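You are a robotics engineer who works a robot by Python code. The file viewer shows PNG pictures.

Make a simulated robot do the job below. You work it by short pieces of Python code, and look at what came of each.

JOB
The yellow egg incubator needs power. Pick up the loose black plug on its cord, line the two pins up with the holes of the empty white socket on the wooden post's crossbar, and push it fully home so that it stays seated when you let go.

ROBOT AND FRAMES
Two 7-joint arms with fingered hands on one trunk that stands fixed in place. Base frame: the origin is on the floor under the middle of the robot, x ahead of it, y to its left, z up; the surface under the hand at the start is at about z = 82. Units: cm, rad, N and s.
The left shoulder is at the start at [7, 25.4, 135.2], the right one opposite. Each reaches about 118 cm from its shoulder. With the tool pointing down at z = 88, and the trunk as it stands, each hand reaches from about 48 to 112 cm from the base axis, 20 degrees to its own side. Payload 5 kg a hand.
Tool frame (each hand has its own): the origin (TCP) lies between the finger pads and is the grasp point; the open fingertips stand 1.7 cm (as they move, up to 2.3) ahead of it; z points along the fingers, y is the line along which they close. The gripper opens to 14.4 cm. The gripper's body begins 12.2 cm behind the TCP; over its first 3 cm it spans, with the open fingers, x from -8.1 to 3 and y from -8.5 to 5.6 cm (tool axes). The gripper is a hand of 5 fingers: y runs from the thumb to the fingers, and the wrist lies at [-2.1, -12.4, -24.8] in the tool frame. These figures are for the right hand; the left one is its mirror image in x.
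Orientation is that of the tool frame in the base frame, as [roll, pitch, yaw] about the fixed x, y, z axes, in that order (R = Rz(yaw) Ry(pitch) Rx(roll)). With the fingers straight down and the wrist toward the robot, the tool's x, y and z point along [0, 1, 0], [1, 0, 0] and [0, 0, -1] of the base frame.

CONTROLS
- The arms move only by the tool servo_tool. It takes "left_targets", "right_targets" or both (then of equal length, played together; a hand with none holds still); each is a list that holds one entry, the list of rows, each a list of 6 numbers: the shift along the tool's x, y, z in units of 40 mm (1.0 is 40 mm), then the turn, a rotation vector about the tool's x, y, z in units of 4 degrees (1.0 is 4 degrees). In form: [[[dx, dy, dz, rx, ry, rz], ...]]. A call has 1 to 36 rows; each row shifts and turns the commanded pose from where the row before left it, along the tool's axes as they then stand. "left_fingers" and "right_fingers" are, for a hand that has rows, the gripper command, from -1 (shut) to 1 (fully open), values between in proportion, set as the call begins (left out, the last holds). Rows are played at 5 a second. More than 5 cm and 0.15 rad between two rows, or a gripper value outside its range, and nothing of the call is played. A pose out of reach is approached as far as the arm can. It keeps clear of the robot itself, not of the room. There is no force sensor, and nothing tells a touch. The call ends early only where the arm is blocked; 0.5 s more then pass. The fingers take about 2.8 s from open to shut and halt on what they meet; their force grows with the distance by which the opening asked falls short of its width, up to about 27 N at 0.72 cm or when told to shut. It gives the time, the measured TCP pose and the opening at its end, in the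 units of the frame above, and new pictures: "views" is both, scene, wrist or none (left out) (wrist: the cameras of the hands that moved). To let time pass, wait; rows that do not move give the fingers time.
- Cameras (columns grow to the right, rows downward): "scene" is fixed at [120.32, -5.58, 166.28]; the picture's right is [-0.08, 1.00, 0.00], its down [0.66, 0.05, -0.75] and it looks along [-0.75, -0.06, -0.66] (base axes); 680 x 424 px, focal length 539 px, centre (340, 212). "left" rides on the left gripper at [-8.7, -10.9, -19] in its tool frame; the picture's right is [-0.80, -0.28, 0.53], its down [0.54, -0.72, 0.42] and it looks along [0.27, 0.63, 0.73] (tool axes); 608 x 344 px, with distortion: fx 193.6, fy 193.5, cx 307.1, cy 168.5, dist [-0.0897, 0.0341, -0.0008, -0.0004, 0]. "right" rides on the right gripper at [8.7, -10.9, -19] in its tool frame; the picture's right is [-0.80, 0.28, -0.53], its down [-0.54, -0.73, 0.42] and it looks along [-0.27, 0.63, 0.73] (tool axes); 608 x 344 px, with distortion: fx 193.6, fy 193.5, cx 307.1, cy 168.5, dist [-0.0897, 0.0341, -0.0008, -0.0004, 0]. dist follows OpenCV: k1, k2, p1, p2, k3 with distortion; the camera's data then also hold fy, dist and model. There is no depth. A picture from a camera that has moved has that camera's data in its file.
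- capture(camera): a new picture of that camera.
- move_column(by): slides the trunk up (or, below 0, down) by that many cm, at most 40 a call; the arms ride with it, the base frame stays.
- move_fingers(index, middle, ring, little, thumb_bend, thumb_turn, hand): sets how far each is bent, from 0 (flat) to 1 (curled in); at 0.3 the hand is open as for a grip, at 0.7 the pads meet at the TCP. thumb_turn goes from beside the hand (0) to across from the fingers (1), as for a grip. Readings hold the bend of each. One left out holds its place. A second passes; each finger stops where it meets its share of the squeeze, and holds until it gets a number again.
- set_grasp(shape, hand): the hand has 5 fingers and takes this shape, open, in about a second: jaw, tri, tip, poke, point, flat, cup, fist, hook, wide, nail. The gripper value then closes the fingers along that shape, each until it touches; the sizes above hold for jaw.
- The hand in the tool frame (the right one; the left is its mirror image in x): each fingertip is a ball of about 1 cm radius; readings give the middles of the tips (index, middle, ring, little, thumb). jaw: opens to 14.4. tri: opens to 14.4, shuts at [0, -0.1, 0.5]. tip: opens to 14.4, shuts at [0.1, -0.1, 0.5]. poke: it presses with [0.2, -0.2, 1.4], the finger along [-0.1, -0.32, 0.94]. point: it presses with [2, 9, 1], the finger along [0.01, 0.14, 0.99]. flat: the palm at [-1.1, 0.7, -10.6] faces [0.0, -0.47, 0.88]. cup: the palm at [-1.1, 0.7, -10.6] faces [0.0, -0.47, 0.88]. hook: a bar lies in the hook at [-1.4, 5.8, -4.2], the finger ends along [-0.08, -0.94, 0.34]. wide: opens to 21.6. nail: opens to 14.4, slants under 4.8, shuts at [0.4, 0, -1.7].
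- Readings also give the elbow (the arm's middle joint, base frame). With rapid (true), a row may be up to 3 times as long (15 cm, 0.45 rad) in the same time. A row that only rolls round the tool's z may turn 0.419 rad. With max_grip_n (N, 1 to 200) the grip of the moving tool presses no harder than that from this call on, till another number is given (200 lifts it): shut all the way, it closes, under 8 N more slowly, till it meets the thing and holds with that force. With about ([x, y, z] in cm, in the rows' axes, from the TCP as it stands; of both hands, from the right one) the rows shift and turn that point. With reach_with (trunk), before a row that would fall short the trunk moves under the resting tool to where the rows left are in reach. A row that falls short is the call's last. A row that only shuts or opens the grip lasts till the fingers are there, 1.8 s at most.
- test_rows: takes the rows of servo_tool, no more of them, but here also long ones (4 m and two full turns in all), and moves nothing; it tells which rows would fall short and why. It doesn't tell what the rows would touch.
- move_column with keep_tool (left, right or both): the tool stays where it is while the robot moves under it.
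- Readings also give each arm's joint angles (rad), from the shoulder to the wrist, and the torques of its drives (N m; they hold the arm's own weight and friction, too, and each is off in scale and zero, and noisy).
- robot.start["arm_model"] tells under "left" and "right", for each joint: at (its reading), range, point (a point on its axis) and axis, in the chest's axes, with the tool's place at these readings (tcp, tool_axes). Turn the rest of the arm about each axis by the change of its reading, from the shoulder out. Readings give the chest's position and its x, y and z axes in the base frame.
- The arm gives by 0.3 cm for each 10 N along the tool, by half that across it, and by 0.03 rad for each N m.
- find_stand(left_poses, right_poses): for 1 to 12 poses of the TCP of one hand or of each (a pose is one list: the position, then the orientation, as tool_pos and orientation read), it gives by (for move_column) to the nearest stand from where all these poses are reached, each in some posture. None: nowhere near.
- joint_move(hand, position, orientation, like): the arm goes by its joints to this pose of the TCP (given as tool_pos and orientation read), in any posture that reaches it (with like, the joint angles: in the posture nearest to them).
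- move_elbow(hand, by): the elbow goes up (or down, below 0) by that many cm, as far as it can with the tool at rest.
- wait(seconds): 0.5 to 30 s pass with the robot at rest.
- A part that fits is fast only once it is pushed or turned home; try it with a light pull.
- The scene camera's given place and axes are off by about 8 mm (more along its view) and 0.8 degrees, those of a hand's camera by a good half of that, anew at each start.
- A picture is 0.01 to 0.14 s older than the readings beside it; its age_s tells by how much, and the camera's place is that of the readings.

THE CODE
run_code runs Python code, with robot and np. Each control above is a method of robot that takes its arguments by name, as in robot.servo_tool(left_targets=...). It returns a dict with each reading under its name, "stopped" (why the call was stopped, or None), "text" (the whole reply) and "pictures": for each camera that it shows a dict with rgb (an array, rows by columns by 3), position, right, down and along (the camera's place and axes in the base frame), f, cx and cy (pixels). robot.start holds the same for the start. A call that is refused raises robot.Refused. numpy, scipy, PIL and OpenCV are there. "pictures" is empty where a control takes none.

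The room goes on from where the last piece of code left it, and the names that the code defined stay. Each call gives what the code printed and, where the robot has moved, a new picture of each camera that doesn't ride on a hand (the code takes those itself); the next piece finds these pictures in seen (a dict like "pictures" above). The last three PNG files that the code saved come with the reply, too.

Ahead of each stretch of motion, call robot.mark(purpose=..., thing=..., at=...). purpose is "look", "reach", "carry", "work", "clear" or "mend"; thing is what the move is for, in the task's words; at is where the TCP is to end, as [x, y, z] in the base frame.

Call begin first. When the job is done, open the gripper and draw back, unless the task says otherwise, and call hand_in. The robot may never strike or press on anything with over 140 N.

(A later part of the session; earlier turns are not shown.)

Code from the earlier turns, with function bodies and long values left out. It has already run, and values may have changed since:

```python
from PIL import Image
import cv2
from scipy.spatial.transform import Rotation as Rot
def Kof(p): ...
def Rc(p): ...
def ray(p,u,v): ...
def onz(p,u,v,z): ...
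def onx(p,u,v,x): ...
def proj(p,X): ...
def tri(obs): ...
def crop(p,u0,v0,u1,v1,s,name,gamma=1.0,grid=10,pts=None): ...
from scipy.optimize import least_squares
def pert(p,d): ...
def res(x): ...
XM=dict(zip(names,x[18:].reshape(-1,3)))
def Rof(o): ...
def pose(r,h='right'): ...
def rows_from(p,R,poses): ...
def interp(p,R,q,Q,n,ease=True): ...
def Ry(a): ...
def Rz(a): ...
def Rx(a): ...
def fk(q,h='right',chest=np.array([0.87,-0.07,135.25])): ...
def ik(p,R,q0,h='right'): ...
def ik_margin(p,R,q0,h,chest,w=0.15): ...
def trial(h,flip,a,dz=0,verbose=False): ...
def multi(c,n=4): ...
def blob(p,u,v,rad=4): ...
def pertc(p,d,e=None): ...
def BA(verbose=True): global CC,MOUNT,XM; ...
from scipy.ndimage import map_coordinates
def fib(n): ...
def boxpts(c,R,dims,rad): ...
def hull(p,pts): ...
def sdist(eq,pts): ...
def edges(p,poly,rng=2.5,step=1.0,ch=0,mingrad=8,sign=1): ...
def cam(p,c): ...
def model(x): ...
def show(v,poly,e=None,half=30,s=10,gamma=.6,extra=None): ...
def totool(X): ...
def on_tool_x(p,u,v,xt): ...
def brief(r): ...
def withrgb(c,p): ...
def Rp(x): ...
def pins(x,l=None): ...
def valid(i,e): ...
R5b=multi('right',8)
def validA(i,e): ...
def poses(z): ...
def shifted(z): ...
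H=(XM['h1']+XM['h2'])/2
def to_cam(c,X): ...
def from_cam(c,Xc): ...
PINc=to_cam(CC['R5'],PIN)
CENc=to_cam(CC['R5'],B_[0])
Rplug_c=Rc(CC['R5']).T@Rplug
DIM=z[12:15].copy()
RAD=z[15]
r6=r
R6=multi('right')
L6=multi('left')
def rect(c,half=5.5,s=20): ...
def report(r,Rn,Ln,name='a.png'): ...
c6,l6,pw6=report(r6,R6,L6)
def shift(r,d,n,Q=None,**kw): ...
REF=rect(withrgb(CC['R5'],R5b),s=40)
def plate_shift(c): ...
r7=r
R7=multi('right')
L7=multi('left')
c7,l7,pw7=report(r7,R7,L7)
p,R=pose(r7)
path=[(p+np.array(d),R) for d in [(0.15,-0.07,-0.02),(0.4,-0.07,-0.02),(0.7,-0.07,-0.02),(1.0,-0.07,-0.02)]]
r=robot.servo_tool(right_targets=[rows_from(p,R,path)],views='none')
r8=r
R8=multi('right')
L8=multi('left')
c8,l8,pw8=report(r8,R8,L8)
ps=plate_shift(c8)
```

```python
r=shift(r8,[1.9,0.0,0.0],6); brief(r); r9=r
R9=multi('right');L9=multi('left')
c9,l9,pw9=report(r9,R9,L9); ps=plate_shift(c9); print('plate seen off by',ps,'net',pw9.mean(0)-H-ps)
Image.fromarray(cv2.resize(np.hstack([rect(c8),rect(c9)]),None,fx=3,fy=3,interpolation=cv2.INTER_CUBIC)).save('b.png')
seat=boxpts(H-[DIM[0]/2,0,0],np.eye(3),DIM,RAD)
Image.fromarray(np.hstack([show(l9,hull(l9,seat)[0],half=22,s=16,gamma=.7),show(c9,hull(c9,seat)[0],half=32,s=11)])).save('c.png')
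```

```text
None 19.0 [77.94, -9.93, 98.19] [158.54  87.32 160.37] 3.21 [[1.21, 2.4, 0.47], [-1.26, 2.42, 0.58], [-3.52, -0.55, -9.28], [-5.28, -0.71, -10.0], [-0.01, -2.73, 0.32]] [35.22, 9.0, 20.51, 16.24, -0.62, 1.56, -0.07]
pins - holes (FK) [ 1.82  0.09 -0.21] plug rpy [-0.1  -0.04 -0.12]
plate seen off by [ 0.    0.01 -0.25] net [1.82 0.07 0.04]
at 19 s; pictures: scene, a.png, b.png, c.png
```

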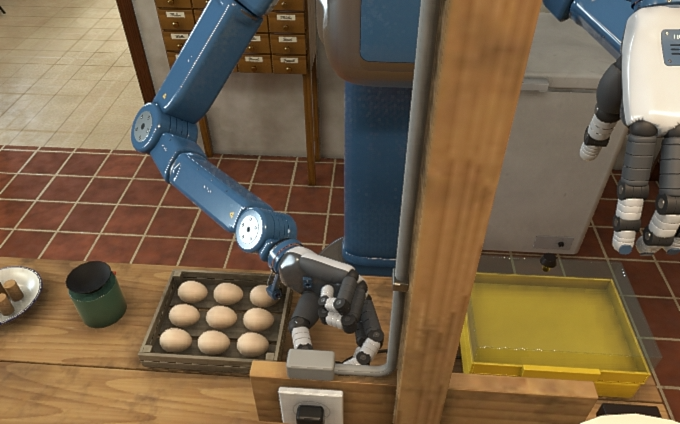

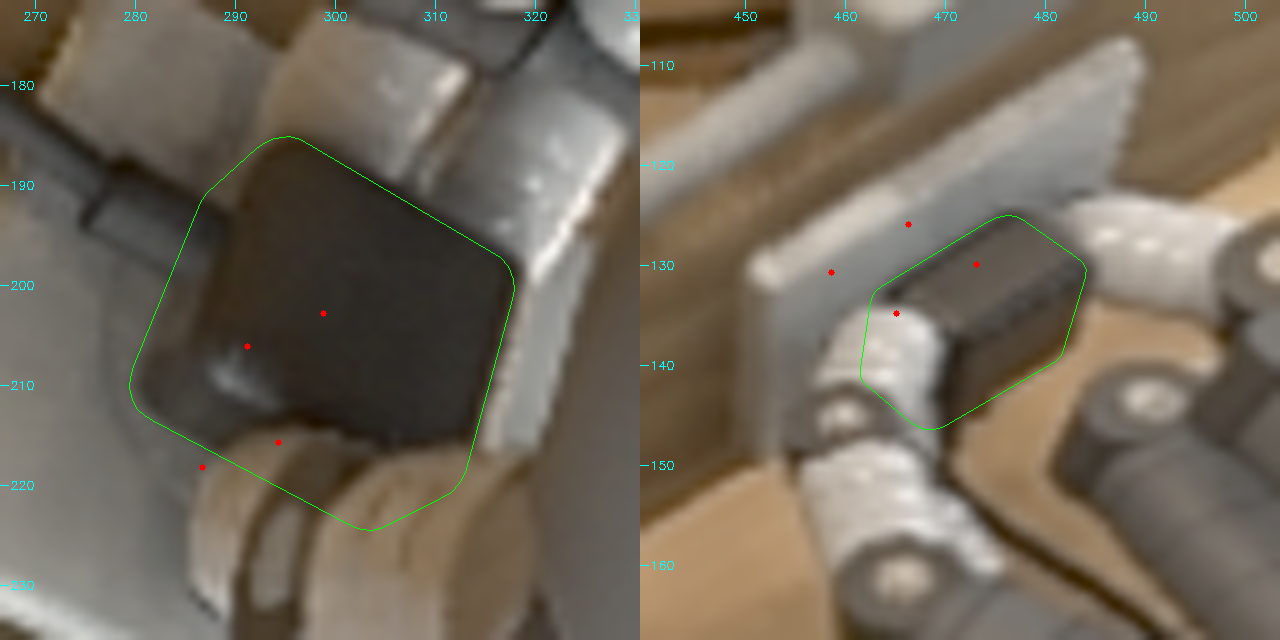

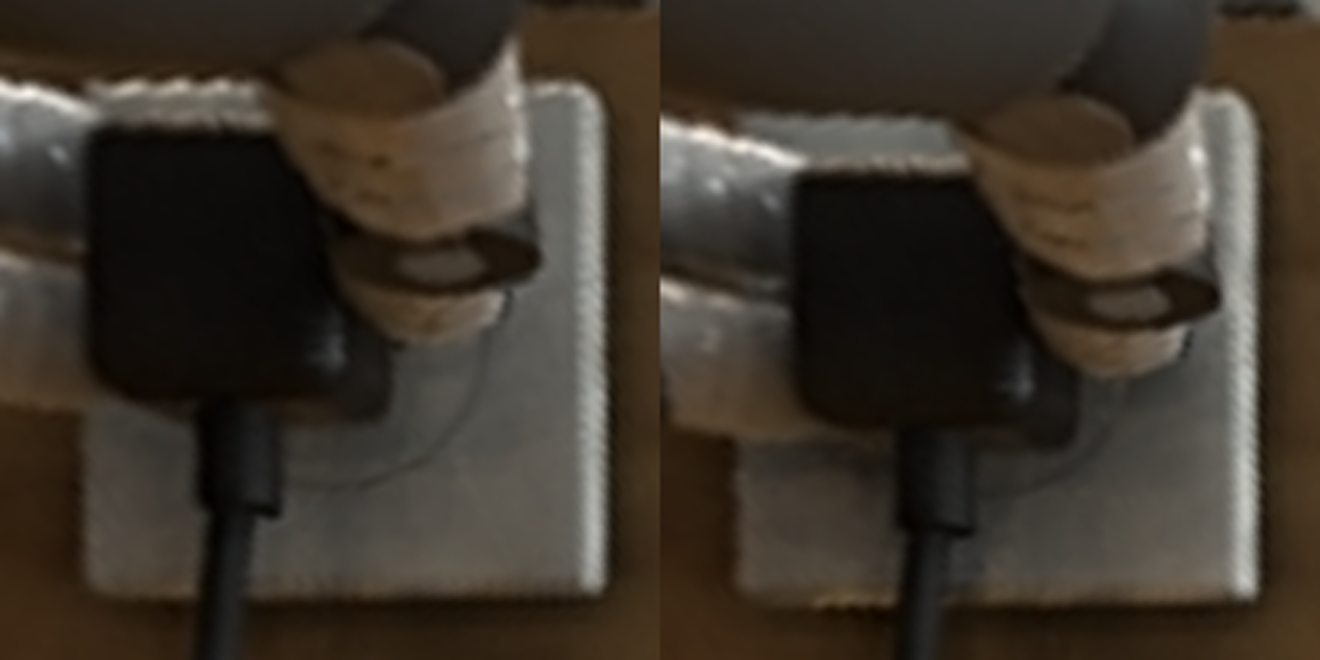

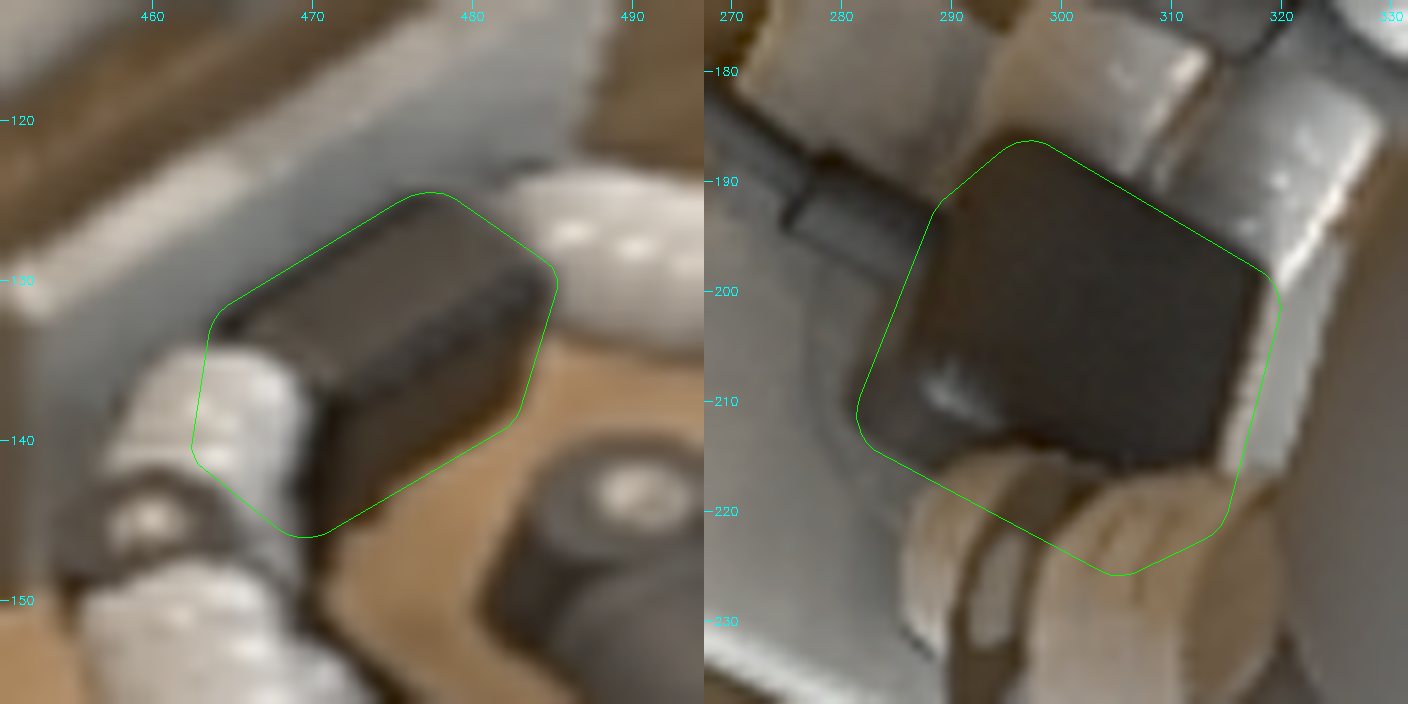

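```python
r=shift(r9,[0.45,0.0,0.0],2); brief(r); r10=r
R10=multi('right');L10=multi('left',6)
def reg(a,b,box):
    u0,v0,u1,v1=box
    A=a['rgb'].astype(float).mean(2);B=b['rgb'].astype(float).mean(2)
    Vv,U=np.mgrid[v0:v1,u0:u1]
    f=lambda x:(x[2]*map_coordinates(B,[Vv+x[1],U+x[0]],order=3)+x[3]-A[Vv,U]).ravel()
    return least_squares(f,[0,0,1,0],diff_step=None).x[:2]
for nm,(a,b) in {'8->9':(L8,L9),'9->10':(L9,L10)}.items():
    print(nm,'plate',reg(a,b,(448,104,492,121)),'plug',reg(a,b,(471,131,486,146)) if nm!='8->9' else '')
print('px per cm of x',proj(l9,H+[-1,0,0])-proj(l9,H+[-2,0,0]))
l10=withrgb(CC['L5'],L10); c10=cam(R10,'R')
Image.fromarray(np.hstack([show(l9,hull(l9,seat)[0],half=22,s=16,gamma=.7),show(l10,hull(l10,seat)[0],half=22,s=16,gamma=.7)])).save('a.png')
Image.fromarray(np.hstack([crop(p_,262,172,332,242,10,None,0.5) for p_ in (R9,R10)])).save('b.png')
```

```text
None 19.5 [77.99, -9.92, 98.2] [158.54  87.32 160.31] 3.25 [[1.21, 2.4, 0.47], [-1.26, 2.42, 0.58], [-3.52, -0.55, -9.28], [-5.28, -0.71, -10.0], [-0.01, -2.73, 0.32]] [39.82, 8.62, 23.51, 12.88, -0.88, 1.52, -0.34]
8->9 plate [-0.19  0.02] plug 
9->10 plate [-0.34  0.02] plug [-0.41  0.04]
px per cm of x [[-3.67 -2.79]]
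at 20 s; pictures: scene, a.png, b.png
```

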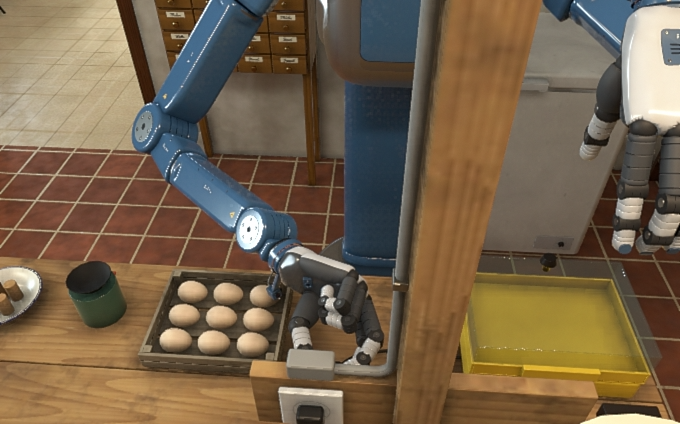

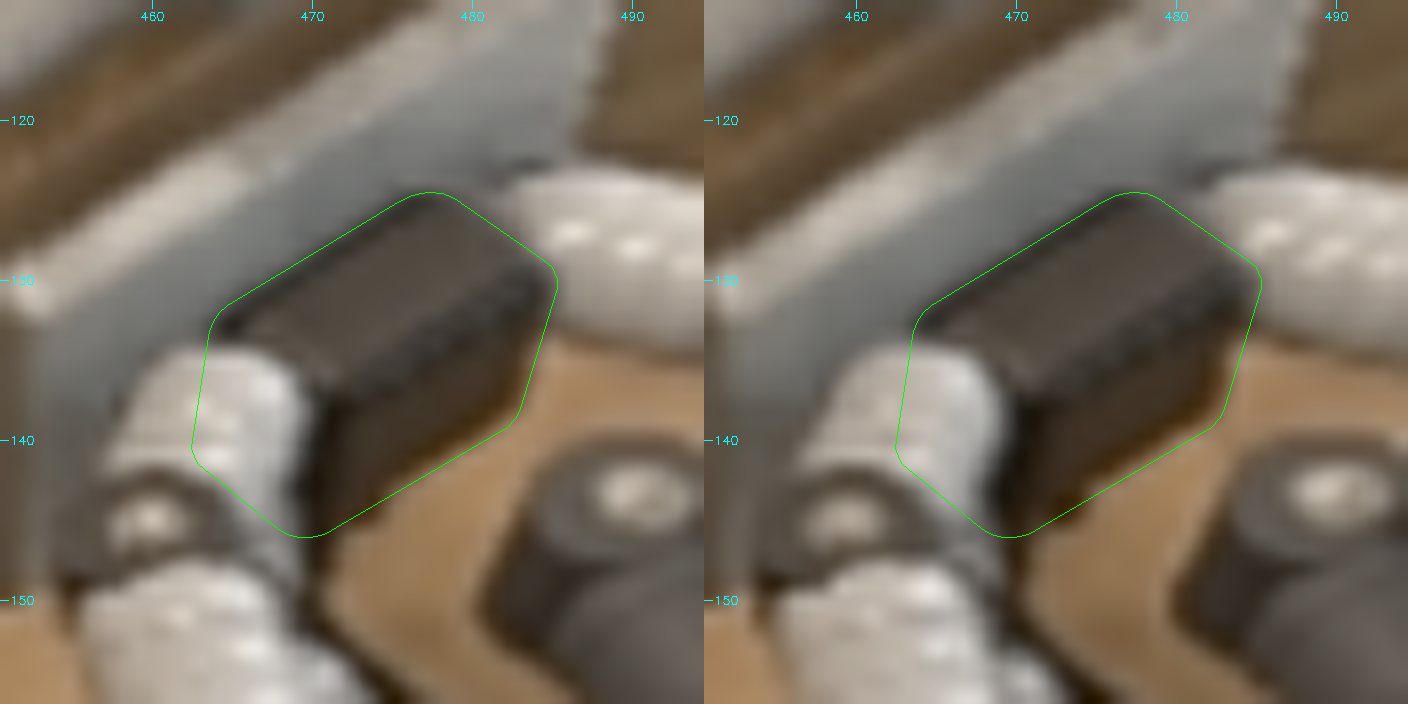

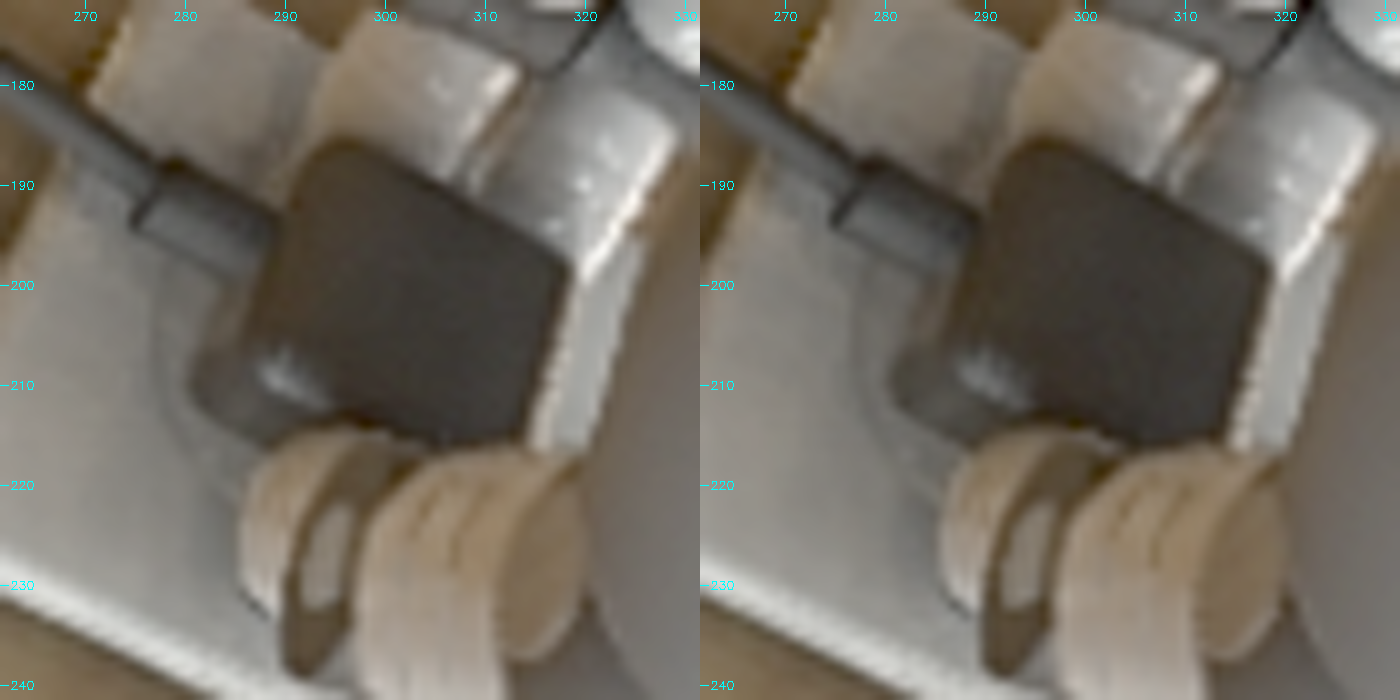

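```python
robot.mark(purpose='clear',thing='black plug, seated in the socket',at=[64,-12,106])
r=shift(r10,[-0.85,0,0],2); brief(r)
r=robot.servo_tool(right_targets=[[[0,0,0,0,0,0]]],right_fingers=-0.2,views='none'); brief(r)
assert r['right_opening']>4.8
p,R=pose(r); end=np.array([64,-12,106.]); path=[]
n=10
for i in range(1,n+1):
    t=i/n; t=0.4*t+0.6*(3*t*t-2*t**3)
    path.append(((1-t)**2*p+2*t*(1-t)*(p+[-9,0,0])+t*t*end,R))
r=robot.servo_tool(right_targets=[rows_from(p,R,path)],right_fingers=1,views='none'); brief(r); r11=r
R11=multi('right');L11=multi('left',6);S11=multi('scene')
print('plate',reg(L10,L11,(448,104,492,121)),'plug',reg(L10,L11,(471,134,482,146)))
l11=cam(L11,'L'); c11=cam(R11,'R')
Image.fromarray(np.hstack([show(l11,hull(l11,seat)[0],half=30,s=12,gamma=.7),show(c11,hull(c11,seat)[0],half=40,s=9,gamma=.7)])).save('a.png')
Image.fromarray(L11['rgb']).resize((1216,688),Image.LANCZOS).save('b.png')
Image.fromarray(R11['rgb']).resize((1216,688),Image.LANCZOS).save('c.png')
```

```text
None 20.4 [77.93, -9.93, 98.21] [159.22  87.32 160.83] 3.25 [[1.21, 2.4, 0.47], [-1.35, 2.55, 0.54], [-3.52, -0.55, -9.28], [-5.28, -0.71, -10.0], [-0.01, -2.73, 0.32]] [34.81, 7.84, 18.77, 18.94, -0.62, 2.4, 0.02]
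None 22.1 [78.26, -9.93, 98.23] [158.82  87.38 160.83] 6.03 [[1.16, 3.78, 0.47], [-1.14, 3.85, 0.51], [-3.53, -0.98, -8.02], [-5.14, -1.17, -8.83], [0.0, -4.18, 0.39]] [30.71, 9.63, 16.12, 22.23, -0.19, 2.54, -0.09]
None 24.6 [64.01, -11.93, 106.2] [159.4   87.32 161.23] 13.85 [[1.34, 8.0, 0.58], [-1.19, 8.16, 0.6], [-3.53, -1.03, -7.88], [-5.12, -1.11, -8.86], [0.0, -8.3, 0.3]] [16.4, 12.64, 10.97, 21.65, -0.4, 2.76, 0.02]
plate [ 0.63 -0.2 ] plug [0.05 0.14]
at 25 s; pictures: scene, a.png, b.png, c.png
```

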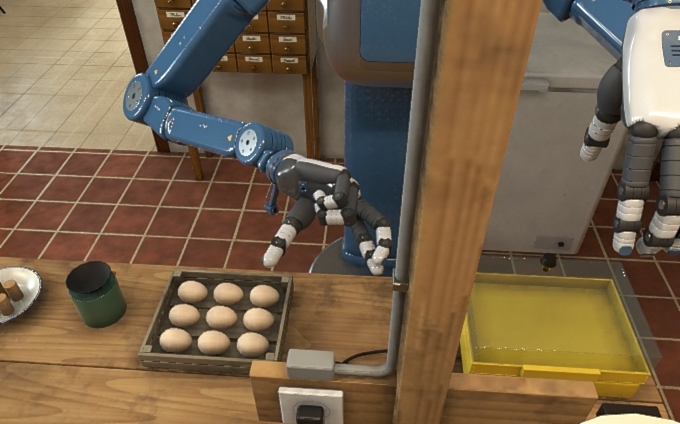

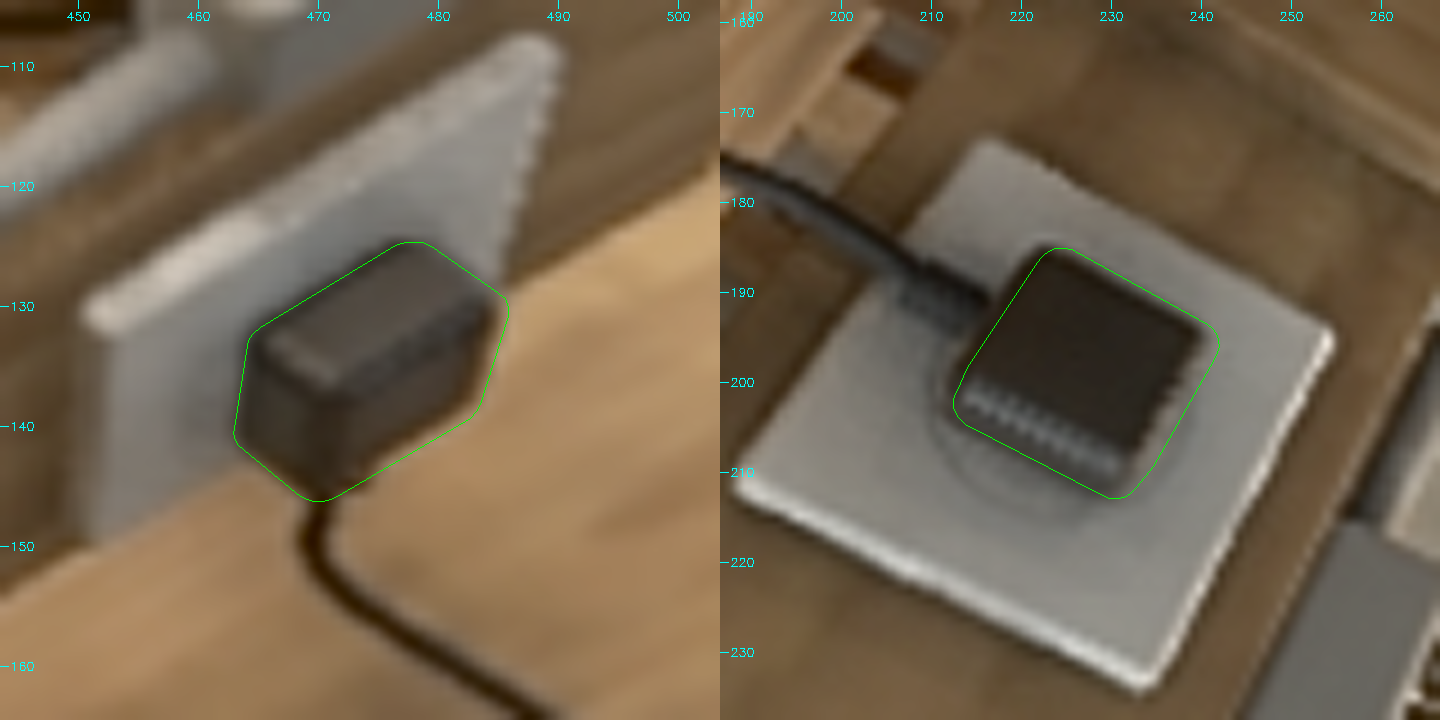

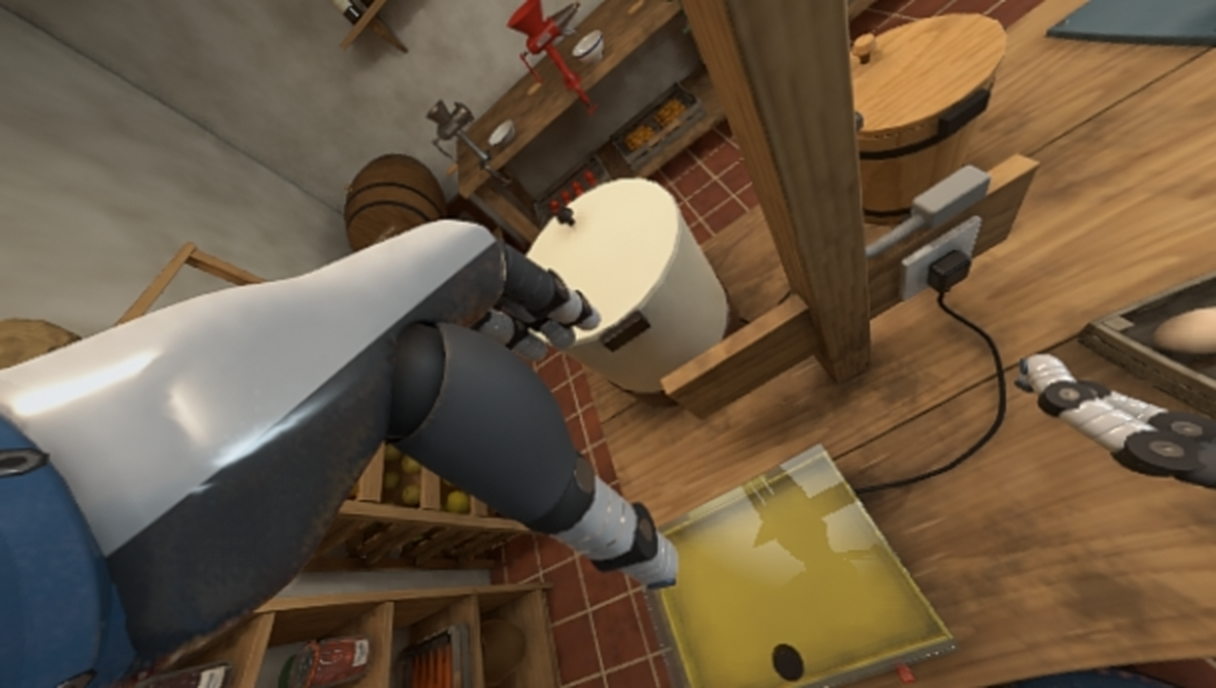

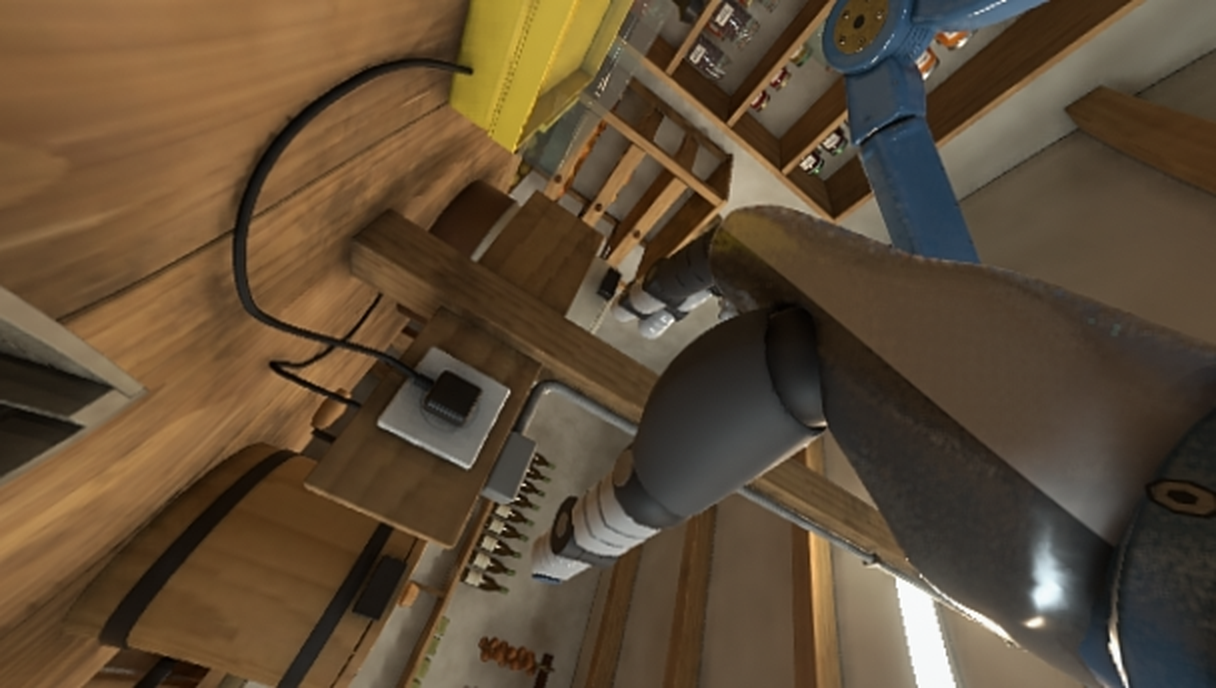

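Request:
hand_in()

```text
Handed in.
```

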